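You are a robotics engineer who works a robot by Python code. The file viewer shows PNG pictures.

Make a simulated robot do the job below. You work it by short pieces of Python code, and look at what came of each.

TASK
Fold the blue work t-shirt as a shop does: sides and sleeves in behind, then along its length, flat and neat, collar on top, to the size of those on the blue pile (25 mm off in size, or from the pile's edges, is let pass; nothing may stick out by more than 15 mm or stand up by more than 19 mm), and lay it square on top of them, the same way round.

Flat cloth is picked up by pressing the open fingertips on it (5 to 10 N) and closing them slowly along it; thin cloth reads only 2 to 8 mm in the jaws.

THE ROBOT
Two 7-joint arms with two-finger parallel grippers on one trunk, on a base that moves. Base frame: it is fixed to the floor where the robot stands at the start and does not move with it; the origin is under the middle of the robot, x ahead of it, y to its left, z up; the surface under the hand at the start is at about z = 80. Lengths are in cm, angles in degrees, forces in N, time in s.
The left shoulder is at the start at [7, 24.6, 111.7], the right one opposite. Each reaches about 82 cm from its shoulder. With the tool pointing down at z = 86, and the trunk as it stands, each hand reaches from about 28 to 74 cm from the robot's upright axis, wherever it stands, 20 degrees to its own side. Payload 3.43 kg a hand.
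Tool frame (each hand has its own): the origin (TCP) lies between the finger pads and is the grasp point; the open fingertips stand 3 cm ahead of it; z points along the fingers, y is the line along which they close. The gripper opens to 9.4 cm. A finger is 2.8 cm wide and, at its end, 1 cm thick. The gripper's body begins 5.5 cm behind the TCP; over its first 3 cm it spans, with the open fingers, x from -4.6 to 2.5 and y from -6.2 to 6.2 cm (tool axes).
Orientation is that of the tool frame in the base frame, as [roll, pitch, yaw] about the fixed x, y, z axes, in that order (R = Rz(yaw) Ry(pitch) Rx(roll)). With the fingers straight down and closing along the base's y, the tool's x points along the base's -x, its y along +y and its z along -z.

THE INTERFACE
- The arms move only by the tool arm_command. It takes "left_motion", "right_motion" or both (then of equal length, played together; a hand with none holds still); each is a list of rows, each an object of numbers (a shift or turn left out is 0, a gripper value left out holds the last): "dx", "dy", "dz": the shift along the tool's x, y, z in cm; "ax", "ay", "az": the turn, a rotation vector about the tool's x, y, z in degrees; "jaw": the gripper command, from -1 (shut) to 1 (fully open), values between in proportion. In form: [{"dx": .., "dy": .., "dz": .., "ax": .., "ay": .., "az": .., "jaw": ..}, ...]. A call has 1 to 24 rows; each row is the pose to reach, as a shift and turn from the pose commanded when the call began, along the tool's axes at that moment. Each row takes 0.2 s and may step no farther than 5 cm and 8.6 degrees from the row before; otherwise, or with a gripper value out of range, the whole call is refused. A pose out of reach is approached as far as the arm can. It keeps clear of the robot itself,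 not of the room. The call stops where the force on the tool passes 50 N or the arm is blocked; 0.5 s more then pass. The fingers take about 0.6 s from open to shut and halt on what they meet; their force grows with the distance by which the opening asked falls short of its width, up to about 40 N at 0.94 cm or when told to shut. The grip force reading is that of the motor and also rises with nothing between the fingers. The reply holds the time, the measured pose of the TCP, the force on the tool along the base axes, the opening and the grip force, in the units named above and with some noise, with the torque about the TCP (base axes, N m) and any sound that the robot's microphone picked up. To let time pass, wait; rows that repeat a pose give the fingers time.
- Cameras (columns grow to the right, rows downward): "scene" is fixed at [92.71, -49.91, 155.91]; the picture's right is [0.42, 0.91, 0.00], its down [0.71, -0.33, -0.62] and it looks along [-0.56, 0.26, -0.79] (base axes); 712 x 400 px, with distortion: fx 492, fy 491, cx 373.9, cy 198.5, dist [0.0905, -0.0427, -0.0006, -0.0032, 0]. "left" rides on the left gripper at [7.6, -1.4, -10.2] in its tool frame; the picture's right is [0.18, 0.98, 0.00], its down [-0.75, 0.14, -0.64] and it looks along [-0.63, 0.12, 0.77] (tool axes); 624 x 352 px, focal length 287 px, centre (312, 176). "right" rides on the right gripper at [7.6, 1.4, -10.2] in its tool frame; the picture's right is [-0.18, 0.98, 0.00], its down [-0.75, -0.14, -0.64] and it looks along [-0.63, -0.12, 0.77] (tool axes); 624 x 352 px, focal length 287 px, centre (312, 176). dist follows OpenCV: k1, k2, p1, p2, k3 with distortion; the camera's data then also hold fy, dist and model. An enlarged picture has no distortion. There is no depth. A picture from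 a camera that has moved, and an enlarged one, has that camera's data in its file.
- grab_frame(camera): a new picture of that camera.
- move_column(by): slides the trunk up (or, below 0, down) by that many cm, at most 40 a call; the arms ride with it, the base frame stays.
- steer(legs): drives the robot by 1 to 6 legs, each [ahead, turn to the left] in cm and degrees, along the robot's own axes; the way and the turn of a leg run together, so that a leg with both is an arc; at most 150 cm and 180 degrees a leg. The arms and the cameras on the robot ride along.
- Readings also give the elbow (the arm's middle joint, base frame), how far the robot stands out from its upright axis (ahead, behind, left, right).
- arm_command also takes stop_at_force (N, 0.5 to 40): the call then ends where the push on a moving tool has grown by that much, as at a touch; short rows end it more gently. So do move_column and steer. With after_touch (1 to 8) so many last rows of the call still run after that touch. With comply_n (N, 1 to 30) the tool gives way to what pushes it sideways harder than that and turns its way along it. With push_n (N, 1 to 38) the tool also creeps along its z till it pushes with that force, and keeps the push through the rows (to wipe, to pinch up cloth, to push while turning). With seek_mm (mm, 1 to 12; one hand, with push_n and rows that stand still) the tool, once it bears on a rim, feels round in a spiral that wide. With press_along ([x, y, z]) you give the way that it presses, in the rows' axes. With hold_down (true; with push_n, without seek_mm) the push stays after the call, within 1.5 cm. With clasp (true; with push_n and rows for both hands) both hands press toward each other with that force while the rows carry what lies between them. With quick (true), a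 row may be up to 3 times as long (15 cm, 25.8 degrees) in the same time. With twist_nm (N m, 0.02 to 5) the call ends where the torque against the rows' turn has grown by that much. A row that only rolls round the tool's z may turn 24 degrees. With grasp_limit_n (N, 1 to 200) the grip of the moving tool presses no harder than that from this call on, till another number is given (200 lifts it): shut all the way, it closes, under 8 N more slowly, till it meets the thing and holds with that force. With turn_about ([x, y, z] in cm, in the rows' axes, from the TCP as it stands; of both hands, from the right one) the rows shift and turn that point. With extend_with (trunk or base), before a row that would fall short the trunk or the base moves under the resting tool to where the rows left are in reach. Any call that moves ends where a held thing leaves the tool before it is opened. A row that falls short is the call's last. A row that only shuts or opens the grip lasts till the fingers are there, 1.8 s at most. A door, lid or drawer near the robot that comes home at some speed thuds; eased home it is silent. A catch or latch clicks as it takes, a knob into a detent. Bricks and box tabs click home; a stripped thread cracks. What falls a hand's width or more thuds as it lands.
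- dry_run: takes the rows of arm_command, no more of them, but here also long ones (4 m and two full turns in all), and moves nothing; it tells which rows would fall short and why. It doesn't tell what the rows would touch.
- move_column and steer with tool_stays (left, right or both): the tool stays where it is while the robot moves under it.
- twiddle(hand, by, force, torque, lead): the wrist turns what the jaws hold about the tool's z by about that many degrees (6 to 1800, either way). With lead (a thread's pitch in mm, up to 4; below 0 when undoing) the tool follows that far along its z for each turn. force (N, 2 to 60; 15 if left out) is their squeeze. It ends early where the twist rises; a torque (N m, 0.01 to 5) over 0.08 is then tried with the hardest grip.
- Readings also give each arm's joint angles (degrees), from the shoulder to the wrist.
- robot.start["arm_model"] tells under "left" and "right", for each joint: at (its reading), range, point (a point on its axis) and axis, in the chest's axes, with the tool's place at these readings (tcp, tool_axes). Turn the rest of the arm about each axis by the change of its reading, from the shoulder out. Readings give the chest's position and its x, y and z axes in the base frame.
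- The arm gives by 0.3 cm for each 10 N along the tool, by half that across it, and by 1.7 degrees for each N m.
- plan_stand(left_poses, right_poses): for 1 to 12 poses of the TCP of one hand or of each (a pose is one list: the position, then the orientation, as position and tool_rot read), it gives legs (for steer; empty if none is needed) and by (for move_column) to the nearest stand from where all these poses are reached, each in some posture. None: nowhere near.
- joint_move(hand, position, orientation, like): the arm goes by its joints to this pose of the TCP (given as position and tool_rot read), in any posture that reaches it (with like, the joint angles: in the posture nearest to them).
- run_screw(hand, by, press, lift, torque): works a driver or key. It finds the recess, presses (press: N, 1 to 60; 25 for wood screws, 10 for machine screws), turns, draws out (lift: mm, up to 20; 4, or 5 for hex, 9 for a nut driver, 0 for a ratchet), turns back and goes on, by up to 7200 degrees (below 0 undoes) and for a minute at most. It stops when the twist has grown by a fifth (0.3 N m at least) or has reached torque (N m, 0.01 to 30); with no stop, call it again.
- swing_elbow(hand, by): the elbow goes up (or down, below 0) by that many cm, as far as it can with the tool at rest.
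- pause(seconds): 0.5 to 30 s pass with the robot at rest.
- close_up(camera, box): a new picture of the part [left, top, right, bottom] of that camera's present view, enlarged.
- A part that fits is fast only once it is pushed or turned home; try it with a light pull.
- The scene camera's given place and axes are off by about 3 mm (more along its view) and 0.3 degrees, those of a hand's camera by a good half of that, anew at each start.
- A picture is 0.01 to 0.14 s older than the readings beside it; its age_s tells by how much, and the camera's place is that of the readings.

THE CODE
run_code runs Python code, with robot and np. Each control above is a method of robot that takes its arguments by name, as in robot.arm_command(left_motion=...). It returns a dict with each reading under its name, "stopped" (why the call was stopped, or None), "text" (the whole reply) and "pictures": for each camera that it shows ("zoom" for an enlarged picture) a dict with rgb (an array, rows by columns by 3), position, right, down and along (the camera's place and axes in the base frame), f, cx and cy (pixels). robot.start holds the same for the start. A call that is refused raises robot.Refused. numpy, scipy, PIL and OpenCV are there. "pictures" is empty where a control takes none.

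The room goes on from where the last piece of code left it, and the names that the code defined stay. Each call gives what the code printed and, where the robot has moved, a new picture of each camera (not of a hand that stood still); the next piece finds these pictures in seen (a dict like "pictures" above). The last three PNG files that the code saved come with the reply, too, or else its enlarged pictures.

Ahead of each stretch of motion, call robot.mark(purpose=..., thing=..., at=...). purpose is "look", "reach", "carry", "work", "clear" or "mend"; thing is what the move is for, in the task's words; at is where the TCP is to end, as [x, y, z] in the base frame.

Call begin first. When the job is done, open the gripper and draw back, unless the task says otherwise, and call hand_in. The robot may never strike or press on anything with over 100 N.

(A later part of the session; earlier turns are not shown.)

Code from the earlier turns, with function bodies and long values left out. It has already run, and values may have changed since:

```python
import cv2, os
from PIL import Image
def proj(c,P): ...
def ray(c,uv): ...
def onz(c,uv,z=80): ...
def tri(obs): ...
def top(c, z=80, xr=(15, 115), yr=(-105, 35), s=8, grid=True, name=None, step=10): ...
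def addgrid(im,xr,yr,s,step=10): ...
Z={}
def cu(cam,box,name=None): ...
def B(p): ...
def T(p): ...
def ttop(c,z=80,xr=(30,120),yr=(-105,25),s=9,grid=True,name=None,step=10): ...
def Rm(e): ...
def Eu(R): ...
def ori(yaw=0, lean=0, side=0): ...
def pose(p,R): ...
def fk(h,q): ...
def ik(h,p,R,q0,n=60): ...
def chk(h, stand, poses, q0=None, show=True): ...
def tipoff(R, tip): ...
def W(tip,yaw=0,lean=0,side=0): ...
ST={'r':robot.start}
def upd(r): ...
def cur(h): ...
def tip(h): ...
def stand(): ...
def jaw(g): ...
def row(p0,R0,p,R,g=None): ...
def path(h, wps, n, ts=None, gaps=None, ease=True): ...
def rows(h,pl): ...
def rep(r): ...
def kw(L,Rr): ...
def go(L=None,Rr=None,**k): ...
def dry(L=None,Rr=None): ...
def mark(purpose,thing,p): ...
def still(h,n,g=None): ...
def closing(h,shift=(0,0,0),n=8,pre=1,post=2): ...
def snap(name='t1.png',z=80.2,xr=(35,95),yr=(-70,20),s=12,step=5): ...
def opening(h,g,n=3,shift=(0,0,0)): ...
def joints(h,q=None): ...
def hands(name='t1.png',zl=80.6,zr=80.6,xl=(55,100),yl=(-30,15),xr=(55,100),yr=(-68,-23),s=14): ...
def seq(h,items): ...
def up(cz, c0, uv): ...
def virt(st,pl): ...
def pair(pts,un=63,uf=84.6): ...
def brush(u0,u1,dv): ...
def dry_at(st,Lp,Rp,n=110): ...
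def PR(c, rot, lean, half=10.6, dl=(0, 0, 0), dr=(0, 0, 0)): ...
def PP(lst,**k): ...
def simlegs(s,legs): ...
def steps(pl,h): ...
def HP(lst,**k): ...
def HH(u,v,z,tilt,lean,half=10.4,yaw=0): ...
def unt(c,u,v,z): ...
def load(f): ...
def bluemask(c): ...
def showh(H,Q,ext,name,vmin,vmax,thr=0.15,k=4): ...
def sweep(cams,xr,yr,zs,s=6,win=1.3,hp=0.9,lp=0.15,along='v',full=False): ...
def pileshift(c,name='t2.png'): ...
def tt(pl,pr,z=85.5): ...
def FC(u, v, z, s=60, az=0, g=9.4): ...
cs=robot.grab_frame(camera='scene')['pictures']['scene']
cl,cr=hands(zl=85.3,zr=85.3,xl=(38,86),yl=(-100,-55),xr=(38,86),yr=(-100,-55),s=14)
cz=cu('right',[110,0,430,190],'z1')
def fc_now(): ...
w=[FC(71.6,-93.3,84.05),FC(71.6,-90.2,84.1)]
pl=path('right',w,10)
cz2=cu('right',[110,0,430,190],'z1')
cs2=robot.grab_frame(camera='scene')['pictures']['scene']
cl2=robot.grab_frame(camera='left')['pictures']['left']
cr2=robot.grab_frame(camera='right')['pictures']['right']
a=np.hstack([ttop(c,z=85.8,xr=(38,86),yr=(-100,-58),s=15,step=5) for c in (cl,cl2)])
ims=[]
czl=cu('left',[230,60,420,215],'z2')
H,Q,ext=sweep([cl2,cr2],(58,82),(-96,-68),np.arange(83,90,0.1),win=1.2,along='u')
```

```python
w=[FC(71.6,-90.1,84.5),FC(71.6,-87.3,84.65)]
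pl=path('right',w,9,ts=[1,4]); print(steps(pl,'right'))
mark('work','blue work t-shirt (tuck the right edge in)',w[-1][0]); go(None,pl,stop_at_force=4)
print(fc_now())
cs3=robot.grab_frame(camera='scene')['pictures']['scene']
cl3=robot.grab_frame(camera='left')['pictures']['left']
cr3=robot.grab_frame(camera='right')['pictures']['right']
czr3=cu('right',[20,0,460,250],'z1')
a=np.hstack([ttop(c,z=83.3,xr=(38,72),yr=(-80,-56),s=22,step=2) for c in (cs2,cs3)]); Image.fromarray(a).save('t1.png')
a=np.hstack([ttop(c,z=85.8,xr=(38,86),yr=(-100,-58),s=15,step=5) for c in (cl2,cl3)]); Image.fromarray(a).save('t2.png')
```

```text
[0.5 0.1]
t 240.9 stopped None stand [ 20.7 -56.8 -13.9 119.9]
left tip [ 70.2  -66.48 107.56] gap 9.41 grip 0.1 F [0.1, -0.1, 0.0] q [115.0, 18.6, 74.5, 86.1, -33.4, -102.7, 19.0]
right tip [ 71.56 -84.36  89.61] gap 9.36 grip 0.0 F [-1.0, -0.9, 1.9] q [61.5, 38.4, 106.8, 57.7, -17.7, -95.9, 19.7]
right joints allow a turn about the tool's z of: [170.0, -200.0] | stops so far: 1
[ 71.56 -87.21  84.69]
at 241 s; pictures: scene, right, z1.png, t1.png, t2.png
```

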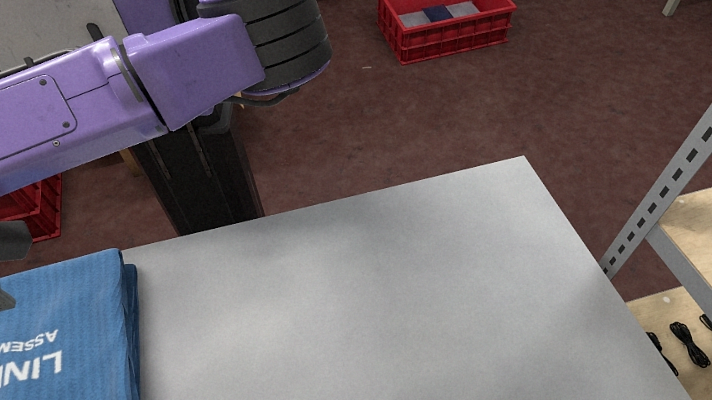

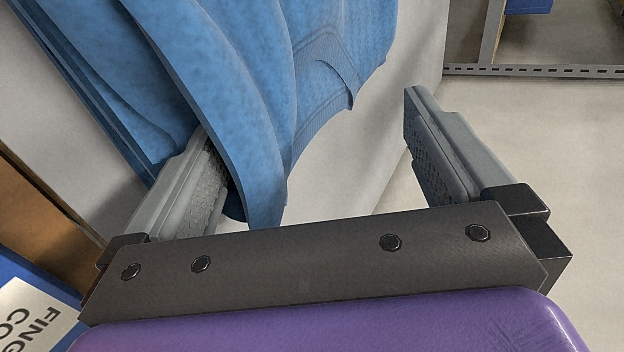

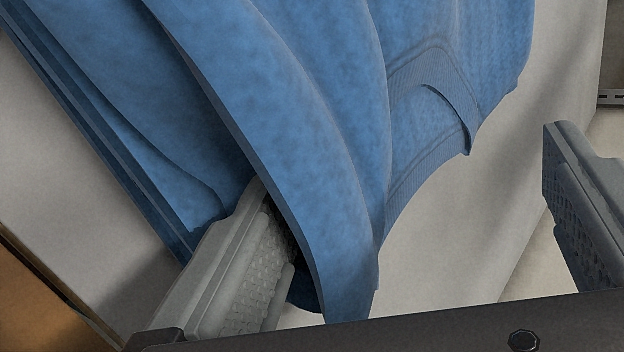

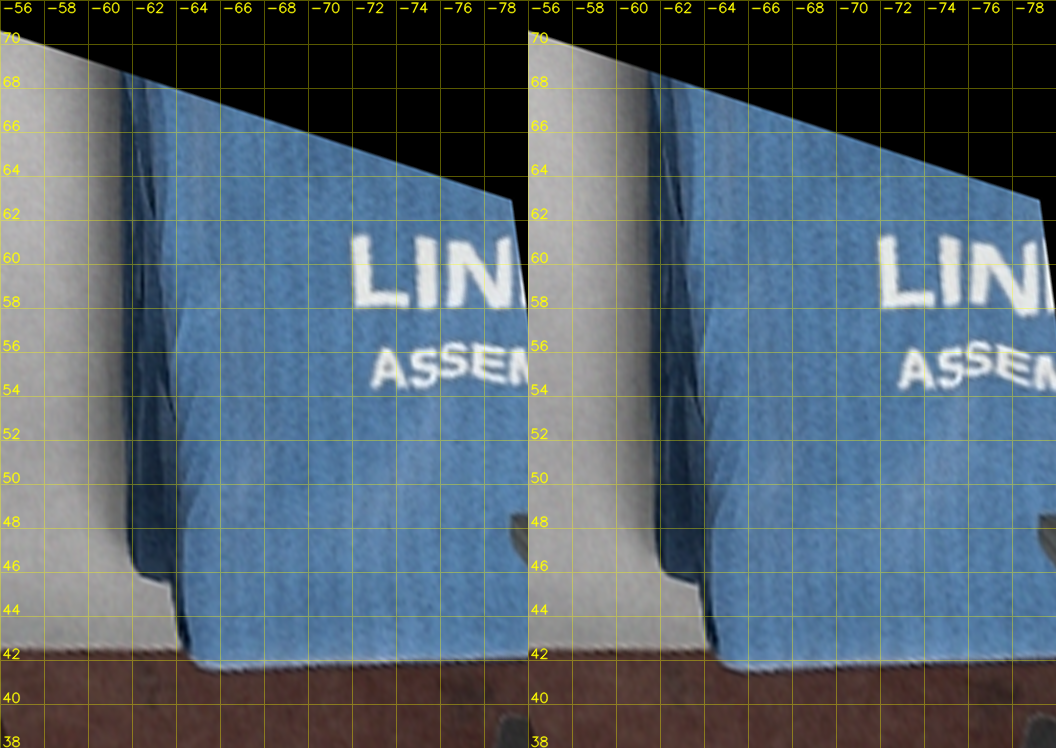

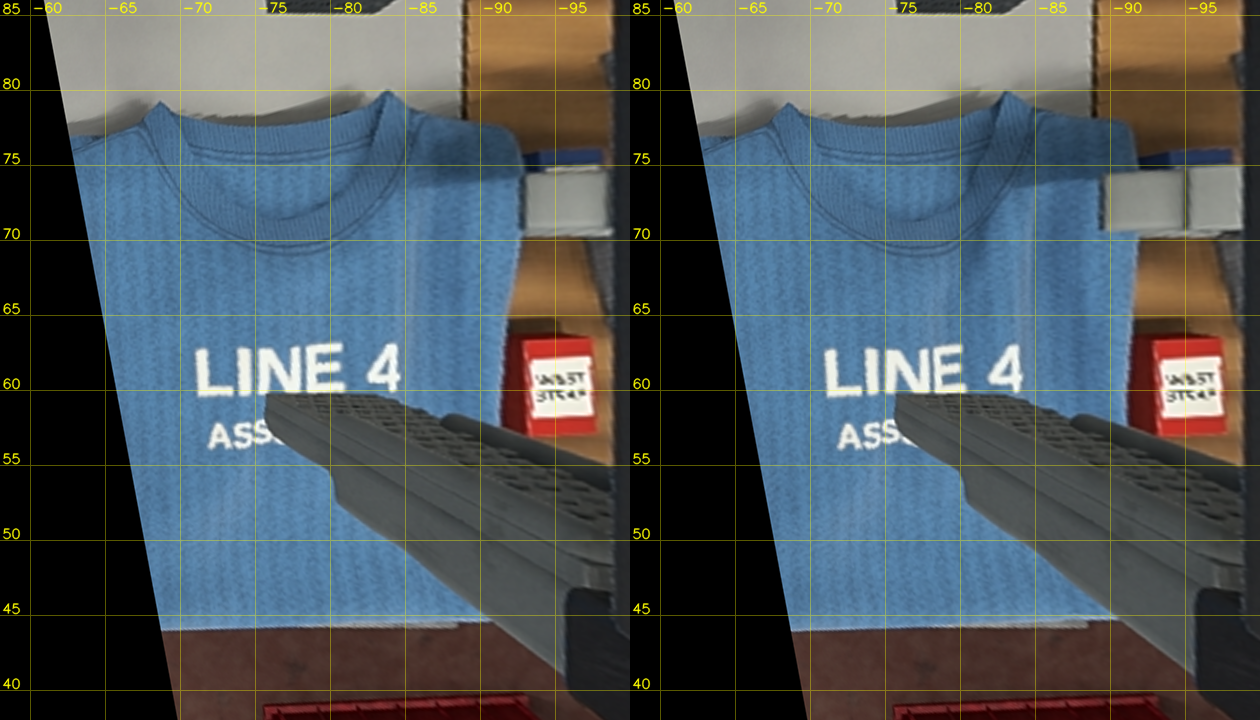

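```python
H,Q,ext=sweep([cl3,cr3],(58,82),(-96,-68),np.arange(83,92,0.1),win=1.1,along='u'); showh(H,Q,ext,'t1.png',84,91,0.12)
ims=[]
for z in (83.3,84.3,86,87.5,89):
    ims.append(np.vstack([ttop(c,z=z,xr=(58,80),yr=(-95,-82),s=20,step=2) for c in (cl3,czr3)]))
Image.fromarray(np.hstack(ims)).save('t3.png')
czl3=cu('left',[200,60,400,215],'z2')
```

```text
at 241 s; pictures: t1.png, t3.png, z2.png
```

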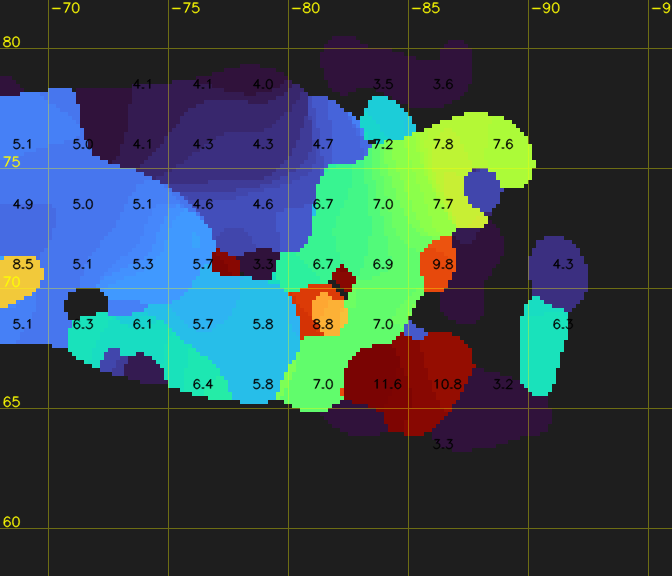

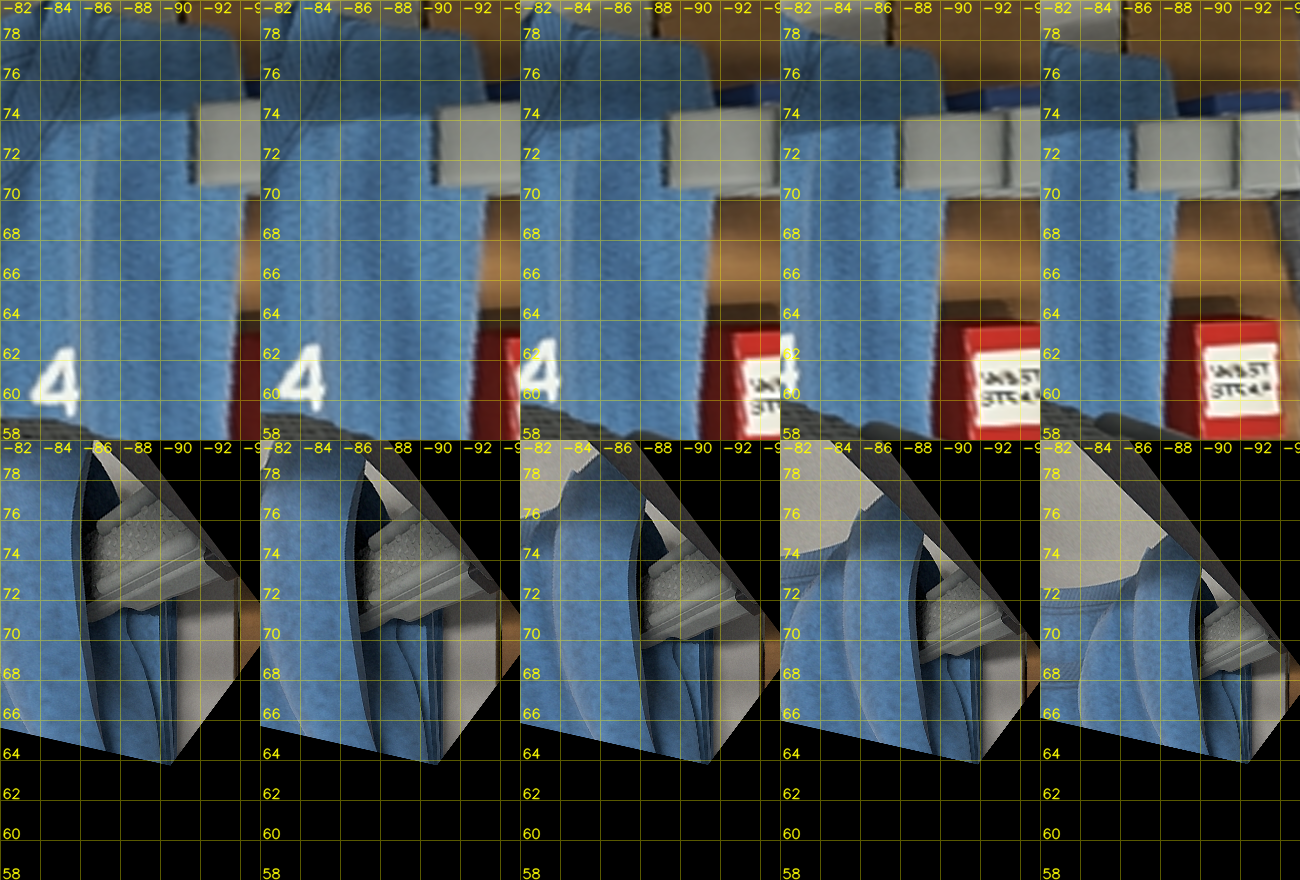

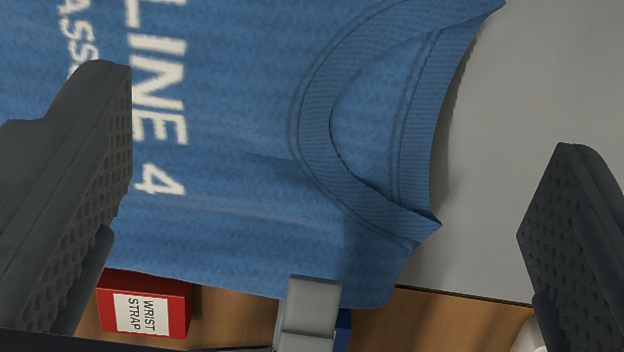

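```python
w=[FC(71.6,-88.2,85.6),FC(71.6,-93.5,88.6)]
pl=path('right',w,8,ts=[1.3,4]); print(steps(pl,'right'))
mark('clear','blue work t-shirt',w[-1][0]); go(None,pl)
print(fc_now())
cs4=robot.grab_frame(camera='scene')['pictures']['scene']
cl4=robot.grab_frame(camera='left')['pictures']['left']
cr4=robot.grab_frame(camera='right')['pictures']['right']
czr4=cu('right',[60,0,460,230],'z1')
a=np.hstack([ttop(c,z=85.8,xr=(38,86),yr=(-100,-58),s=15,step=5) for c in (cl2,cl4)]); Image.fromarray(a).save('t2.png')
H,Q,ext=sweep([cl4,cr4],(58,82),(-96,-68),np.arange(83,90,0.1),win=1.1,along='u'); showh(H,Q,ext,'t1.png',84,89,0.12)
```

```text
[1.3 0. ]
t 243.1 stopped None stand [ 20.7 -56.8 -13.9 119.9]
left tip [ 70.22 -66.48 107.56] gap 9.41 grip 0.0 F [0.3, 0.0, -0.4] q [115.0, 18.6, 74.5, 86.1, -33.4, -102.7, 19.0]
right tip [ 71.58 -90.58  93.52] gap 9.36 grip 0.1 F [-0.9, 1.2, 1.5] q [67.0, 40.5, 105.9, 50.4, -9.4, -108.3, 22.9]
right joints allow a turn about the tool's z of: [160.0, -210.0] | stops so far: 1
[ 71.59 -93.42  88.6 ]
at 243 s; pictures: scene, right, z1.png, t2.png, t1.png
```

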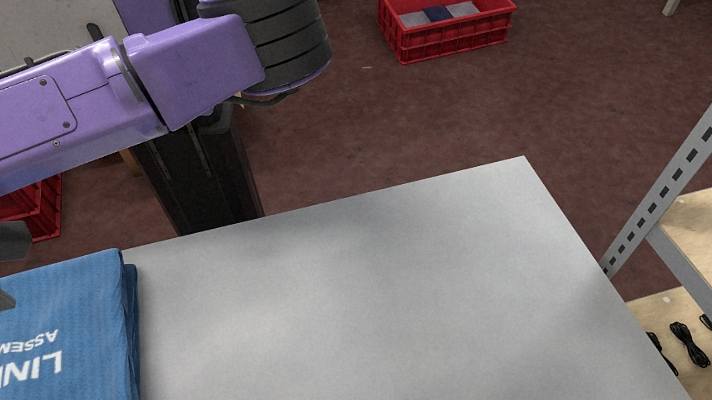

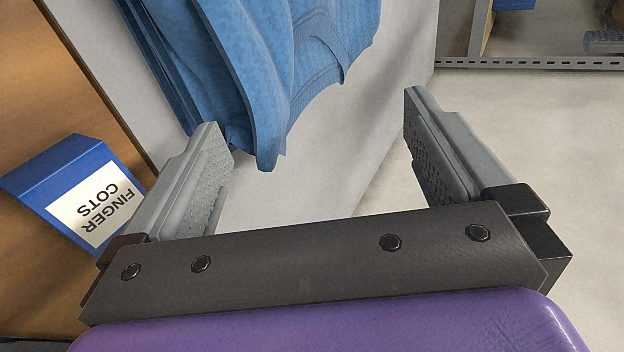

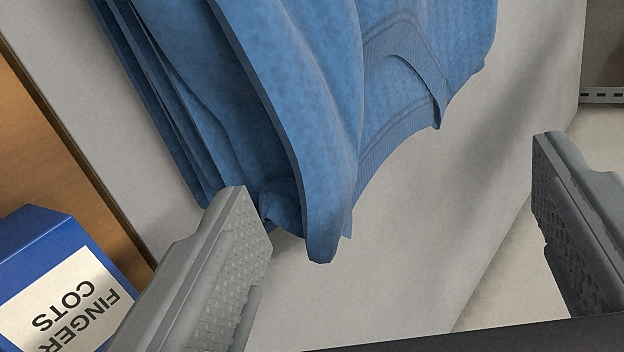

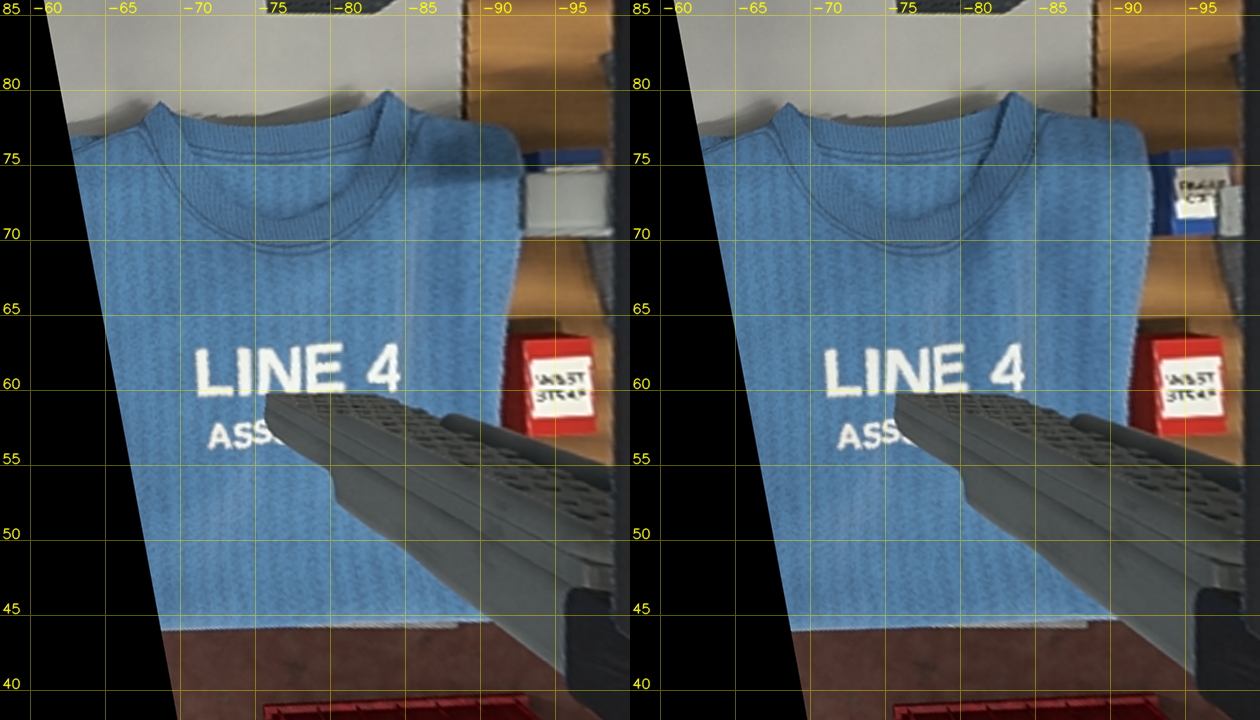

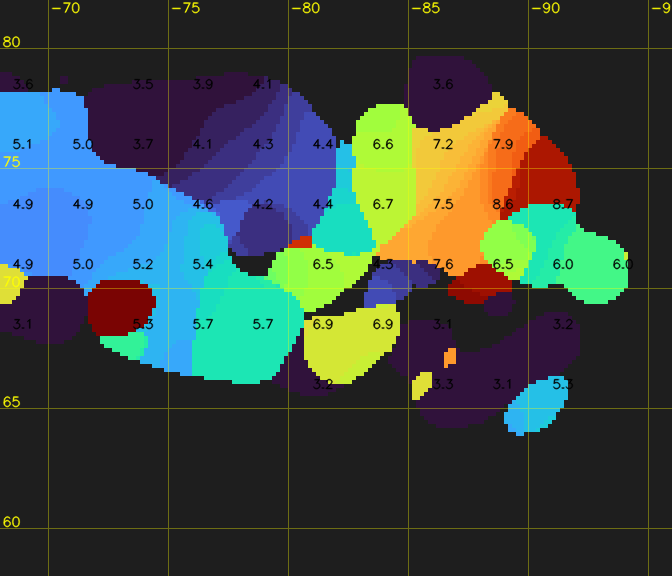

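```python
cza=cu('right',[130,0,330,190],'z1')
a=cza['rgb'].astype(np.float32)/255; a=np.clip((a*1.5)**0.7,0,1); Image.fromarray((a*255).astype(np.uint8)).resize((1248,704),Image.BICUBIC).save('t1.png')
czb=cu('right',[190,90,310,180],'z2')
a=czb['rgb'].astype(np.float32)/255; a=np.clip((a*1.5)**0.7,0,1); Image.fromarray((a*255).astype(np.uint8)).resize((1248,704),Image.BICUBIC).save('t2.png')
ims=[]
for z in (83.3,84.3,85.3,86.5,88.5):
    ims.append(np.vstack([ttop(c,z=z,xr=(58,80),yr=(-95,-82),s=20,step=2) for c in (czr3,cza)]))
a=np.hstack(ims).astype(np.float32)/255; a=np.clip((a*1.3)**0.75,0,1)
Image.fromarray((a*255).astype(np.uint8)).save('t3.png')
```

```text
at 243 s; pictures: z2.png, t2.png, t3.png
```

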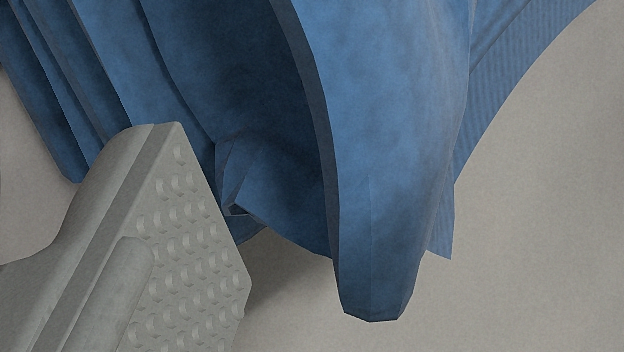

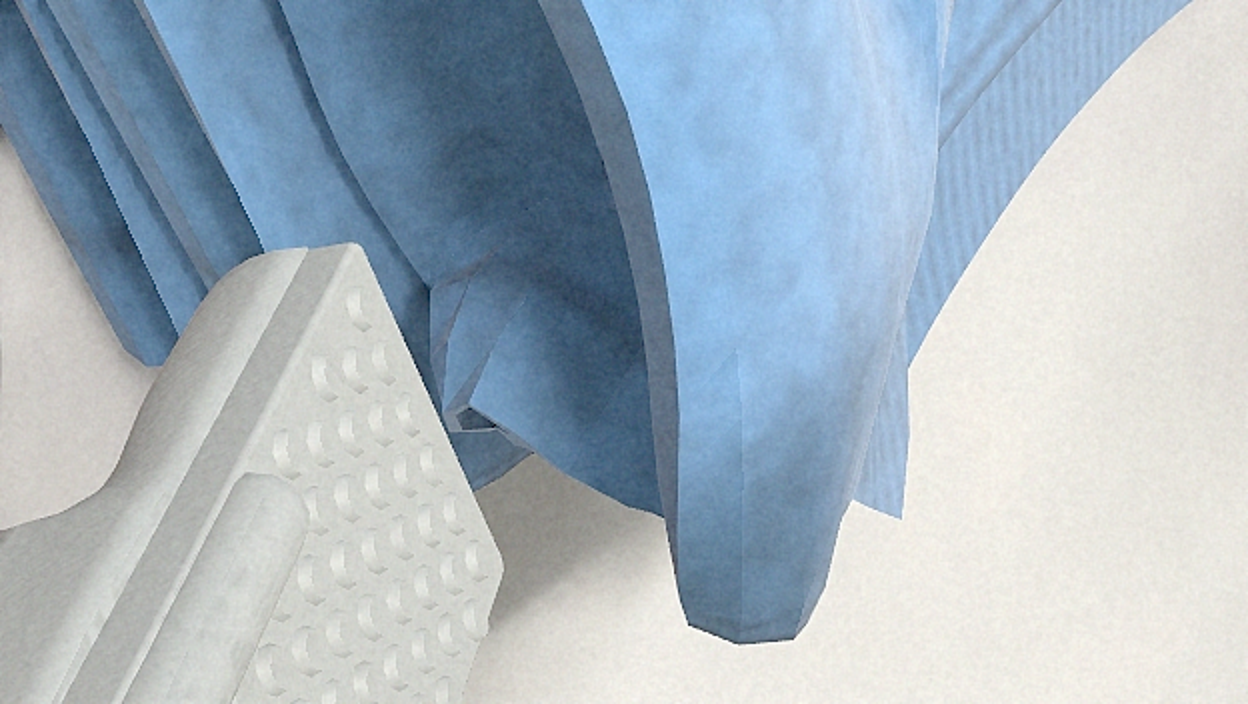

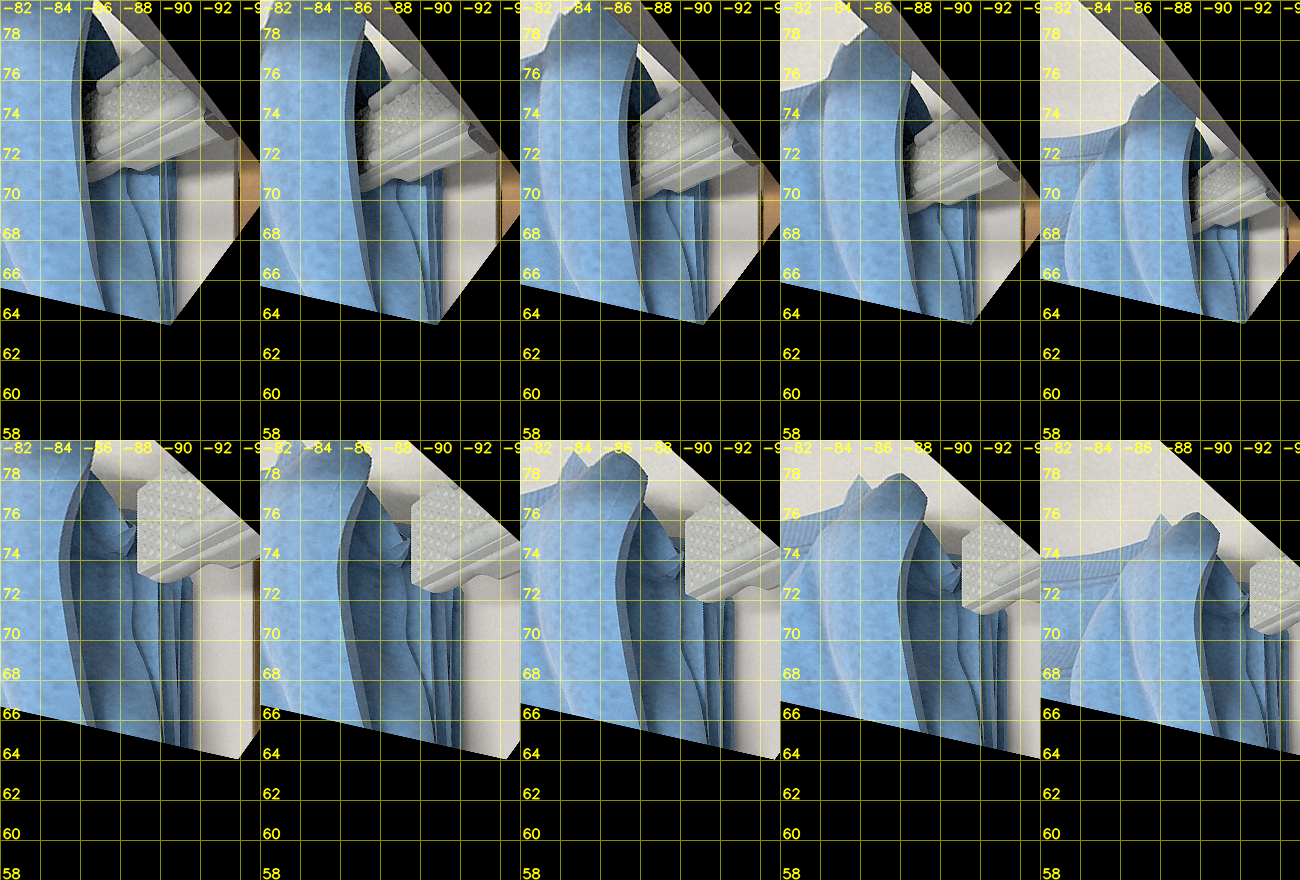

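```python
def ray(c,px):
    d=np.array(c['along'])+(px[0]-c['cx'])/c['f']*np.array(c['right'])+(px[1]-c['cy'])/c['f']*np.array(c['down'])
    return T(c['position']),T(d)
def onu(c,px,u):
    o,d=ray(c,px); return np.round(o+d*(u-o[0])/d[0],2)
print(T(czb['position']))
for nm,px in [('corner',(447,430)),('c top',(470,405)),('hem1',(560,470)),('hem2',(660,515)),('top edge under',(688,622)),('top shoulder',(795,637)),('neck pt',(902,517)),('pile sh',(530,455)),('pile sh2',(480,488))]:
    print(nm,[onu(czb,(px[0]/2,px[1]/2),u)[1:] for u in (74,75,76,77,78)])
for s in (60,66,70,75):
    w=[FC(71.6,-92,87,s),FC(71.6,-85.5,86.2,s),FC(71.6,-85,84.6,s),FC(71.6,-81.5,84.6,s)]
    r=robot.dry_run(**kw(None,[(p,R,None) for p,R in w])); print(s,r['text'][:200])
```

```text
[  63.95 -101.36  101.29]
corner [array([-90.63,  85.92]), array([-89.56,  84.39]), array([-88.49,  82.87]), array([-87.43,  81.34]), array([-86.36,  79.81])]
c top [array([-90.24,  85.85]), array([-89.13,  84.32]), array([-88.03,  82.78]), array([-86.92,  81.24]), array([-85.81,  79.71])]
hem1 [array([-90.84,  87.5 ]), array([-89.79,  86.12]), array([-88.74,  84.75]), array([-87.69,  83.38]), array([-86.65,  82.01])]
hem2 [array([-91.12,  88.87]), array([-90.1 ,  87.63]), array([-89.08,  86.4 ]), array([-88.06,  85.16]), array([-87.04,  83.92])]
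top edge under [array([-92.2 ,  90.04]), array([-91.29,  88.92]), array([-90.38,  87.8 ]), array([-89.47,  86.68]), array([-88.56,  85.56])]
top shoulder [array([-92.09,  91.01]), array([-91.17,  89.98]), array([-90.24,  88.96]), array([-89.32,  87.94]), array([-88.4 ,  86.91])]
neck pt [array([-90.55,  90.97]), array([-89.48,  89.94]), array([-88.4 ,  88.91]), array([-87.32,  87.88]), array([-86.25,  86.86])]
pile sh [array([-90.73,  87.04]), array([-89.67,  85.63]), array([-88.61,  84.21]), array([-87.55,  82.79]), array([-86.5 ,  81.37])]
pile sh2 [array([-91.26,  86.92]), array([-90.26,  85.5 ]), array([-89.25,  84.07]), array([-88.25,  82.64]), array([-87.24,  81.21])]
60 every row is in reach
66 every row is in reach
70 every row is in reach
75 every row is in reach
at 243 s; pictures: scene
```

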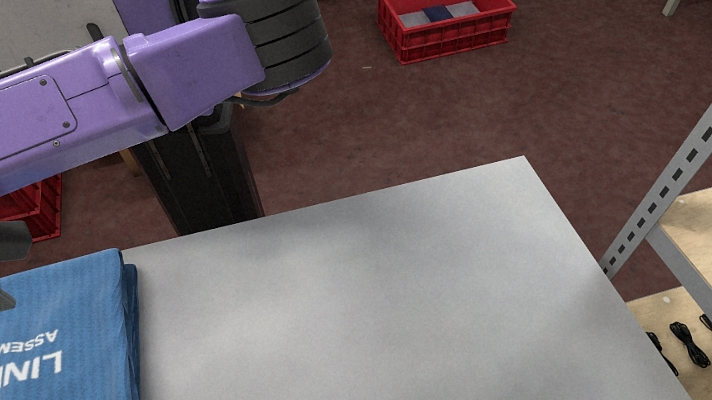

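```python
rayT=ray
def ray(c,uv):
    uv=np.atleast_2d(np.array(uv,float))
    if c.get('dist') is not None and np.any(np.array(c['dist'])!=0):
        K=np.array([[c['f'],0,c['cx']],[0,c.get('fy',c['f']),c['cy']],[0,0,1.]])
        n=cv2.undistortPoints(uv.reshape(-1,1,2),K,np.array(c['dist'],float)).reshape(-1,2)
    else: n=(uv-[c['cx'],c['cy']])/c['f']
    d=np.array(c['along'])+n[:,:1]*np.array(c['right'])+n[:,1:]*np.array(c['down'])
    return d/np.linalg.norm(d,axis=1,keepdims=True)
def onu(c,px,u):
    o,d=rayT(c,px); return np.round(o+d*(u-o[0])/d[0],2)
def gam(c,name,k=2):
    a=c['rgb'].astype(np.float32)/255; a=np.clip((a*1.4)**0.75,0,1); Image.fromarray((a*255).astype(np.uint8)).resize((624*k,352*k),Image.BICUBIC).save(name)
w=[FC(71.8,-91.3,86.2,68),FC(71.8,-86.6,85.7,68)]
pl=path('right',w,10,ts=[1,2.2]); print(steps(pl,'right'))
mark('mend','blue work t-shirt (ridge in the lower half)',w[-1][0]); go(None,pl,stop_at_force=5)
print(fc_now())
cl5=robot.grab_frame(camera='left')['pictures']['left']
cr5=robot.grab_frame(camera='right')['pictures']['right']
cz5=cu('right',[20,0,420,240]); gam(cz5,'t1.png')
ims=[]
for z in (83.3,84.3,86,88.5):
    ims.append(np.vstack([ttop(c,z=z,xr=(58,80),yr=(-95,-82),s=20,step=2) for c in (cza,cz5)]))
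Image.fromarray(np.hstack(ims)).save('t3.png')
```

```text
[1. 2.]
t 246.7 stopped None stand [ 20.7 -56.8 -13.9 119.9]
left tip [ 70.22 -66.47 107.56] gap 9.41 grip 0.0 F [0.1, -0.2, -0.2] q [115.0, 18.6, 74.5, 86.1, -33.4, -102.7, 19.0]
right tip [ 71.83 -84.5   90.97] gap 9.36 grip 0.2 F [-0.5, 0.0, 1.9] q [60.4, 36.0, 108.7, 51.3, -8.3, -102.4, 18.7]
right joints allow a turn about the tool's z of: [170.0, -200.0] | stops so far: 1
[ 71.82 -86.62  85.7 ]
at 247 s; pictures: scene, right, t1.png, t3.png
```

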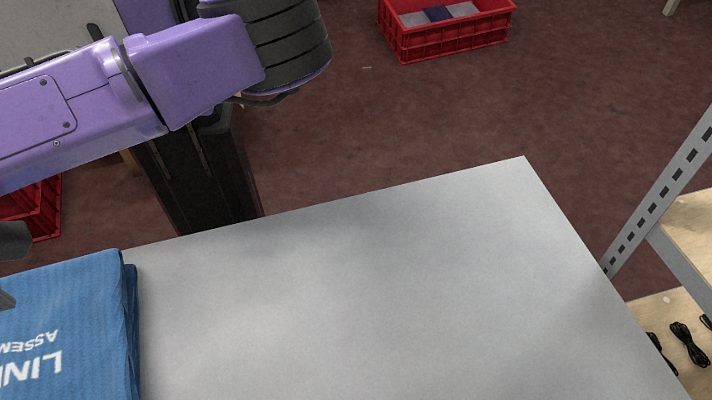

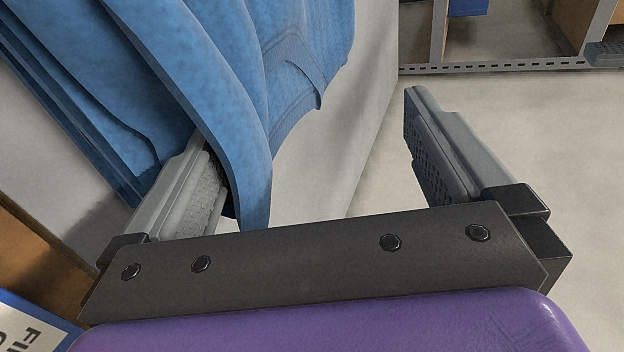

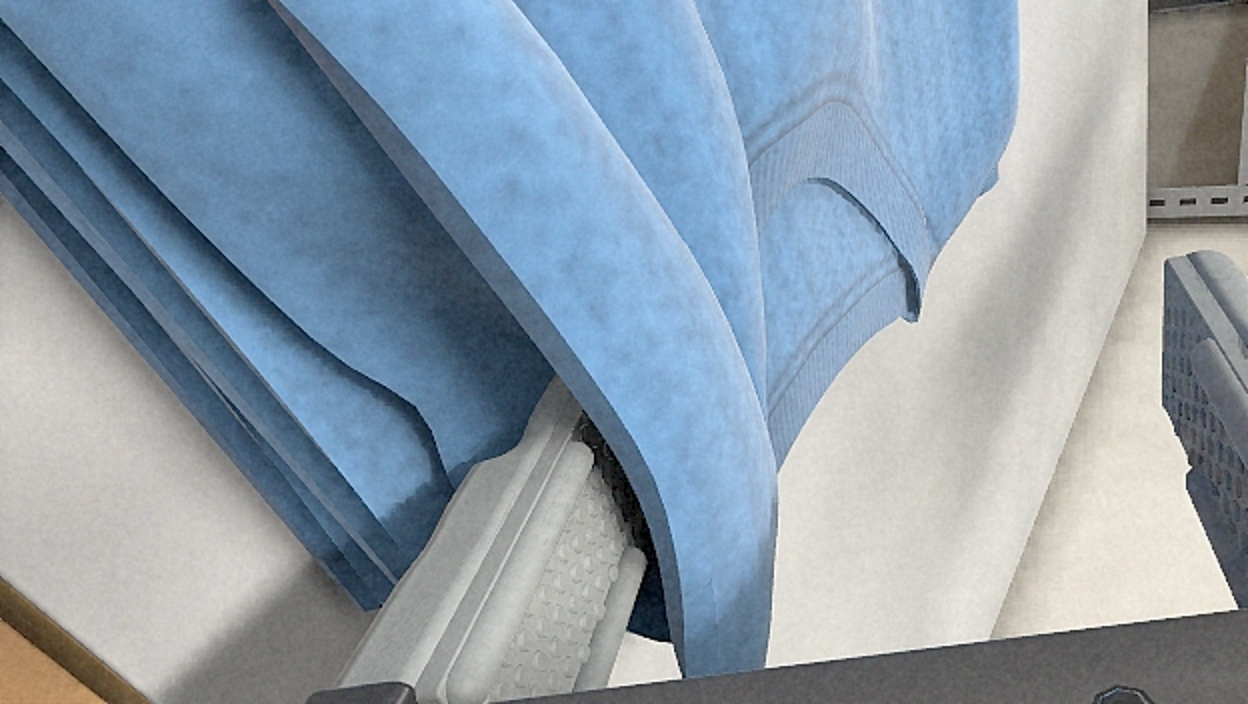

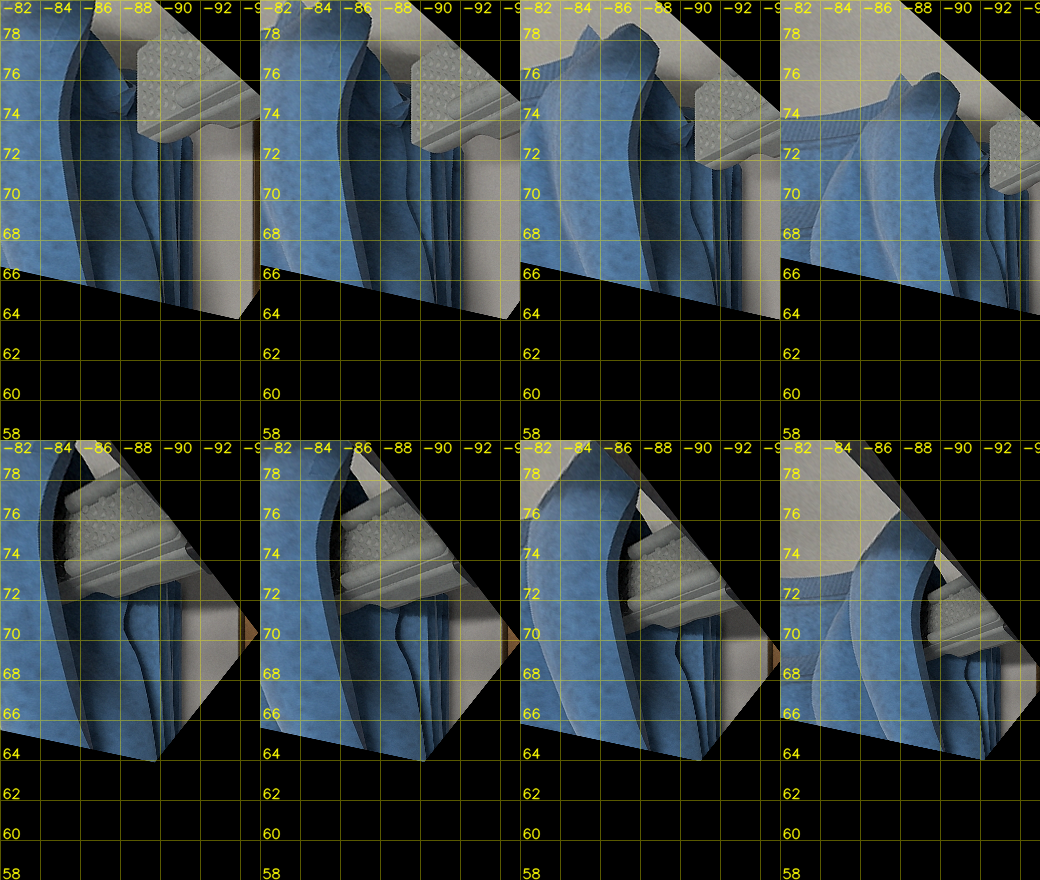

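```python
w=[FC(71.8,-87.1,84.6,68),FC(71.8,-87.8,84.2,68),FC(71.8,-88.8,84.1,68)]
pl=path('right',w,9,ts=[1.2,2,3]); print(steps(pl,'right'))
mark('mend','blue work t-shirt (ridge in the lower half)',w[-1][0]); go(None,pl,stop_at_force=6)
print(fc_now())
def look(tag,prev):
    cl_=robot.grab_frame(camera='left')['pictures']['left']
    cr_=robot.grab_frame(camera='right')['pictures']['right']
    cz_=cu('right',[20,0,420,240]); gam(cz_,'t1.png')
    ims=[]
    for z in (83.3,84.3,86,88):
        ims.append(np.vstack([ttop(c,z=z,xr=(60,80),yr=(-95,-82),s=20,step=2) for c in (prev,cz_,cl_)]))
    Image.fromarray(np.hstack(ims)).save('t3.png')
    Z['l'+tag]=cl_; Z['r'+tag]=cr_; Z['z'+tag]=cz_
look('6',cz5)
```

```text
[0.4 0. ]
t 249.7 stopped None stand [ 20.7 -56.7 -13.9 119.9]
left tip [ 70.18 -66.43 107.58] gap 9.41 grip 0.0 F [0.1, -0.2, -0.3] q [115.0, 18.6, 74.5, 86.1, -33.4, -102.7, 19.0]
right tip [ 71.79 -86.54  89.48] gap 9.31 grip 0.0 F [-1.4, 3.1, 5.7] q [60.7, 33.7, 108.0, 43.3, -5.6, -107.7, 17.0]
right joints allow a turn about the tool's z of: [170.0, -200.0] | stops so far: 1
[ 71.77 -88.65  84.23]
at 250 s; pictures: scene, right, t1.png, t3.png
```

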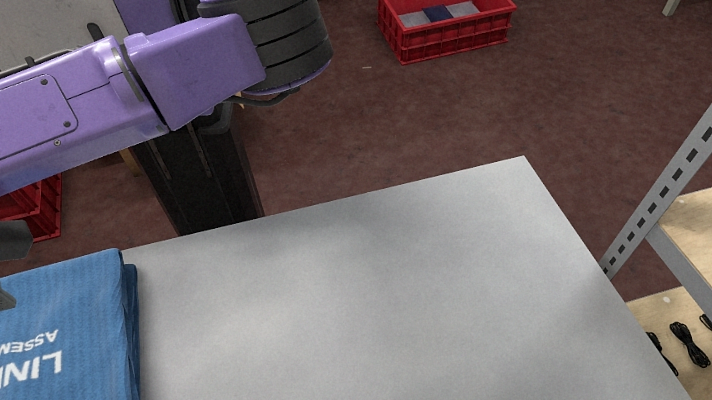

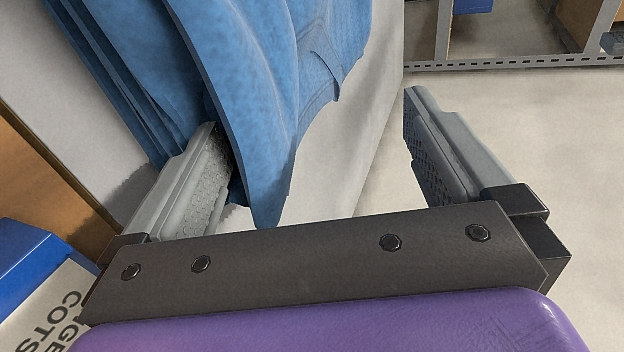

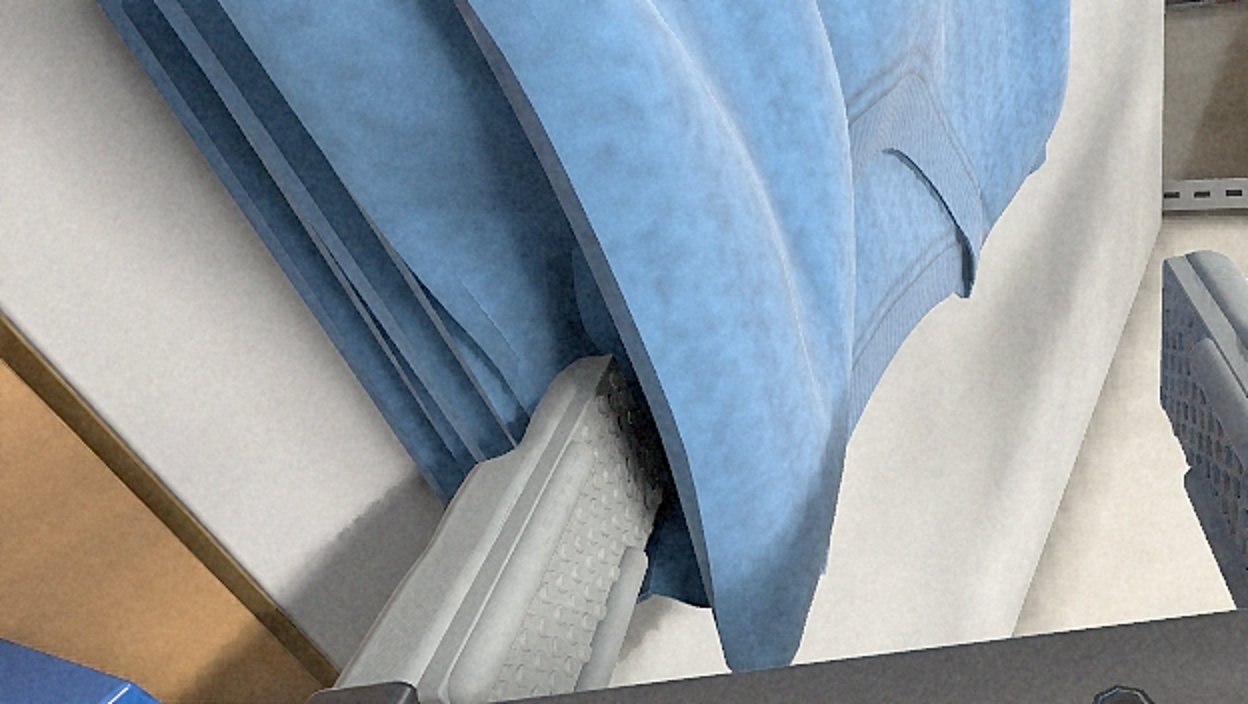

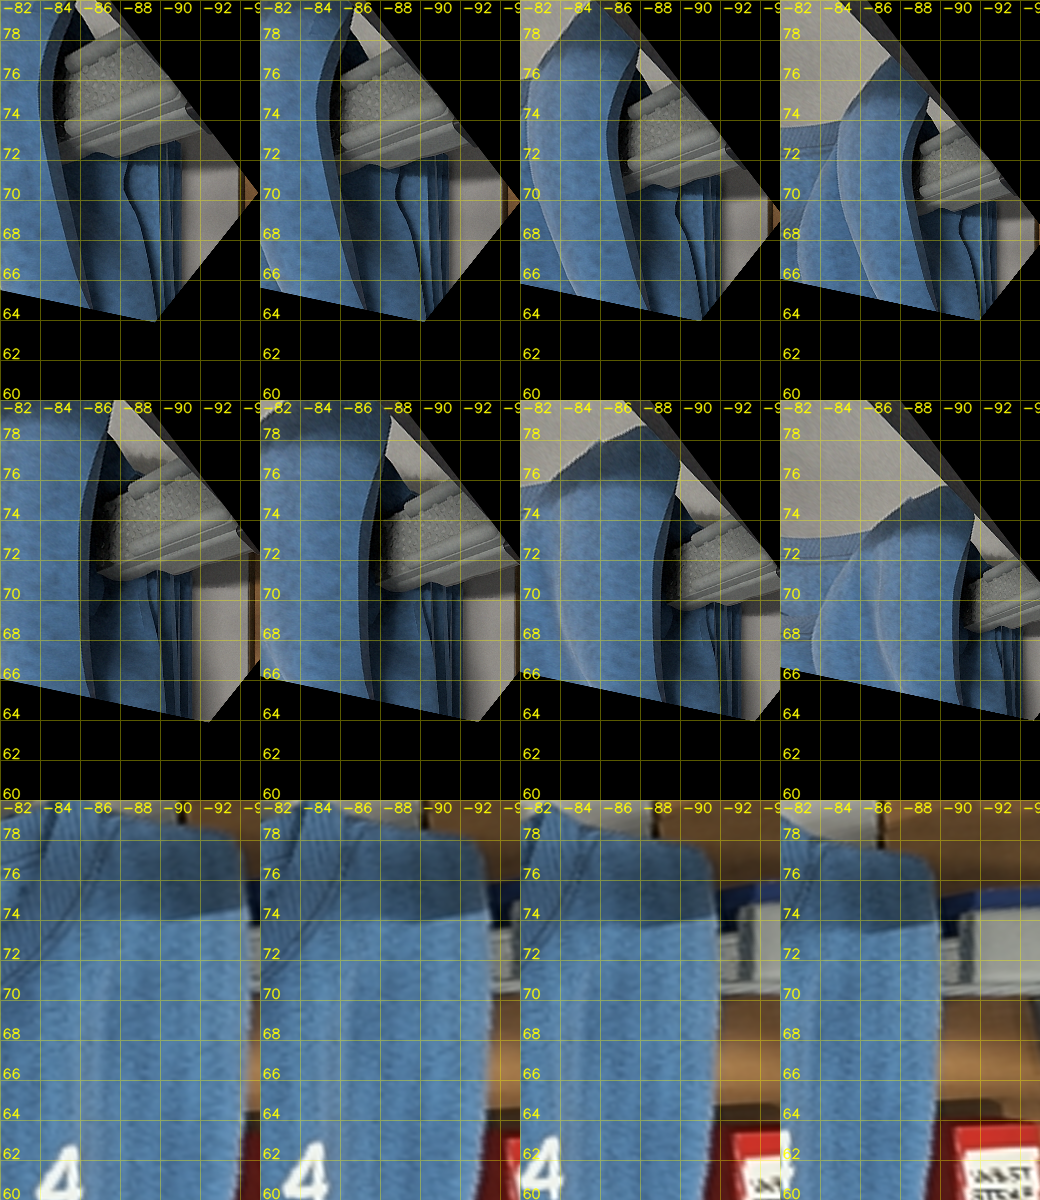

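```python
H,Q,ext=sweep([Z['l6'],Z['z6']],(58,82),(-96,-68),np.arange(83,90,0.1),win=1.0,along='u'); showh(H,Q,ext,'t1.png',84,89,0.12)
c=cu('right',[150,60,290,210]); a=c['rgb'].astype(np.float32)/255; a=np.clip((a*1.8)**0.6,0,1); Image.fromarray((a*255).astype(np.uint8)).resize((1248,704),Image.BICUBIC).save('t2.png'); Z['zz6']=c
print(T(c['position']))
```

```text
[ 64.16 -98.29  95.7 ]
at 250 s; pictures: t1.png, t2.png
```

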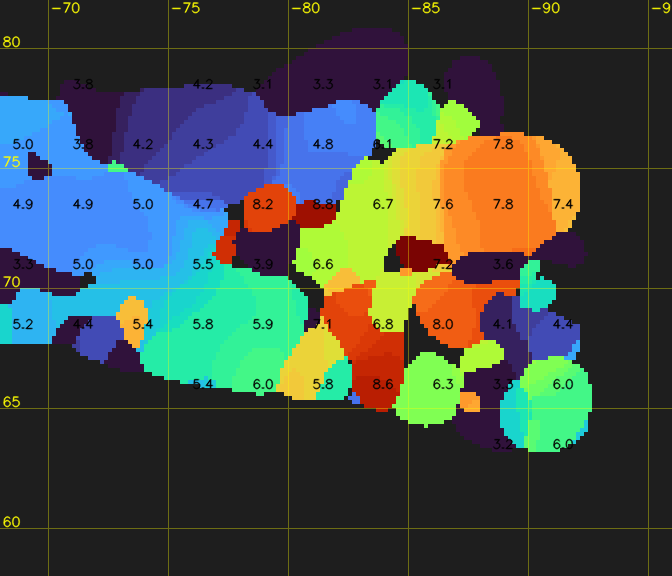

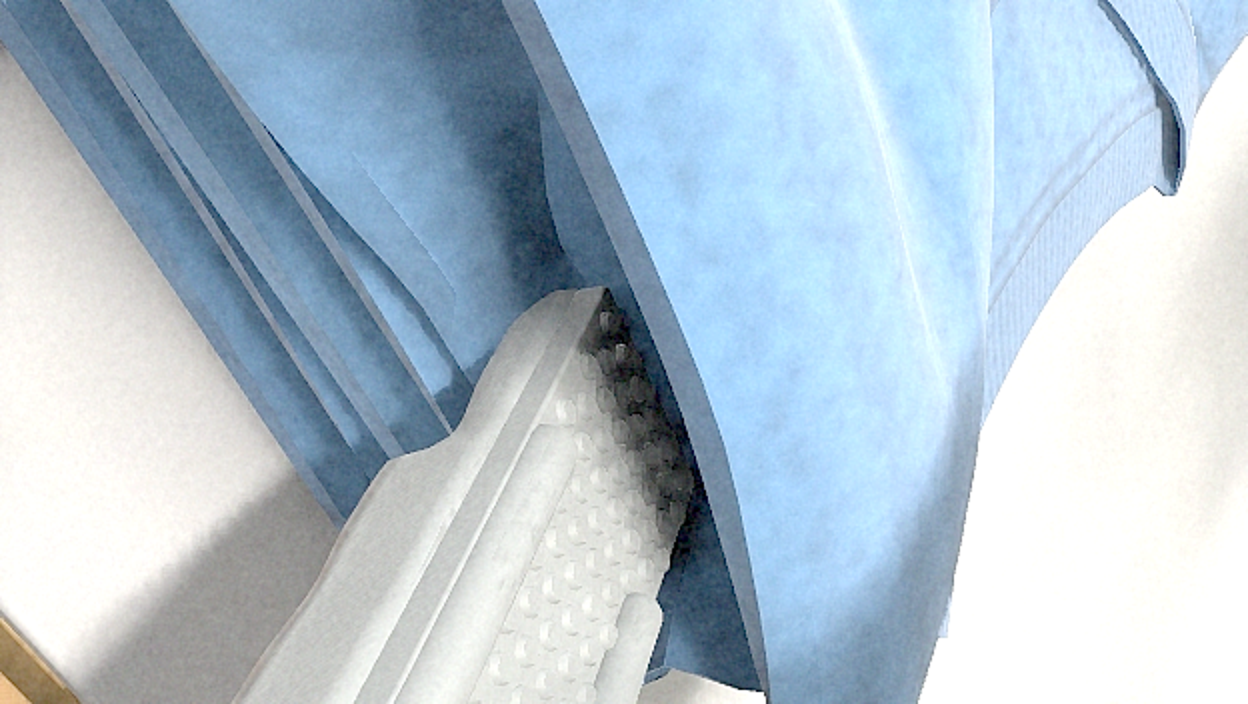

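```python
w=[FC(71.8,-89.9,84.1,68)]
pl=path('right',w,5); print(steps(pl,'right'))
mark('mend','blue work t-shirt (ridge in the lower half)',w[-1][0]); go(None,pl,stop_at_force=6)
print(fc_now())
look('7',Z['z6'])
c=cu('right',[150,60,290,210]); a=c['rgb'].astype(np.float32)/255; a=np.clip((a*1.5)**0.7,0,1); Image.fromarray((a*255).astype(np.uint8)).resize((1248,704),Image.BICUBIC).save('t2.png'); Z['zz7']=c
```

```text
[0.3 0.1]
t 251.9 stopped None stand [ 20.7 -56.8 -13.9 119.9]
left tip [ 70.21 -66.49 107.56] gap 9.41 grip 0.1 F [0.1, -0.1, -0.1] q [115.0, 18.6, 74.5, 86.1, -33.4, -102.7, 19.0]
right tip [ 71.83 -87.83  89.35] gap 9.36 grip 0.0 F [-0.7, 0.1, 2.8] q [61.3, 33.1, 107.8, 40.1, -4.4, -110.3, 16.5]
right joints allow a turn about the tool's z of: [170.0, -200.0] | stops so far: 1
[ 71.85 -89.97  84.09]
at 252 s; pictures: scene, right, t1.png, t3.png, t2.png
```

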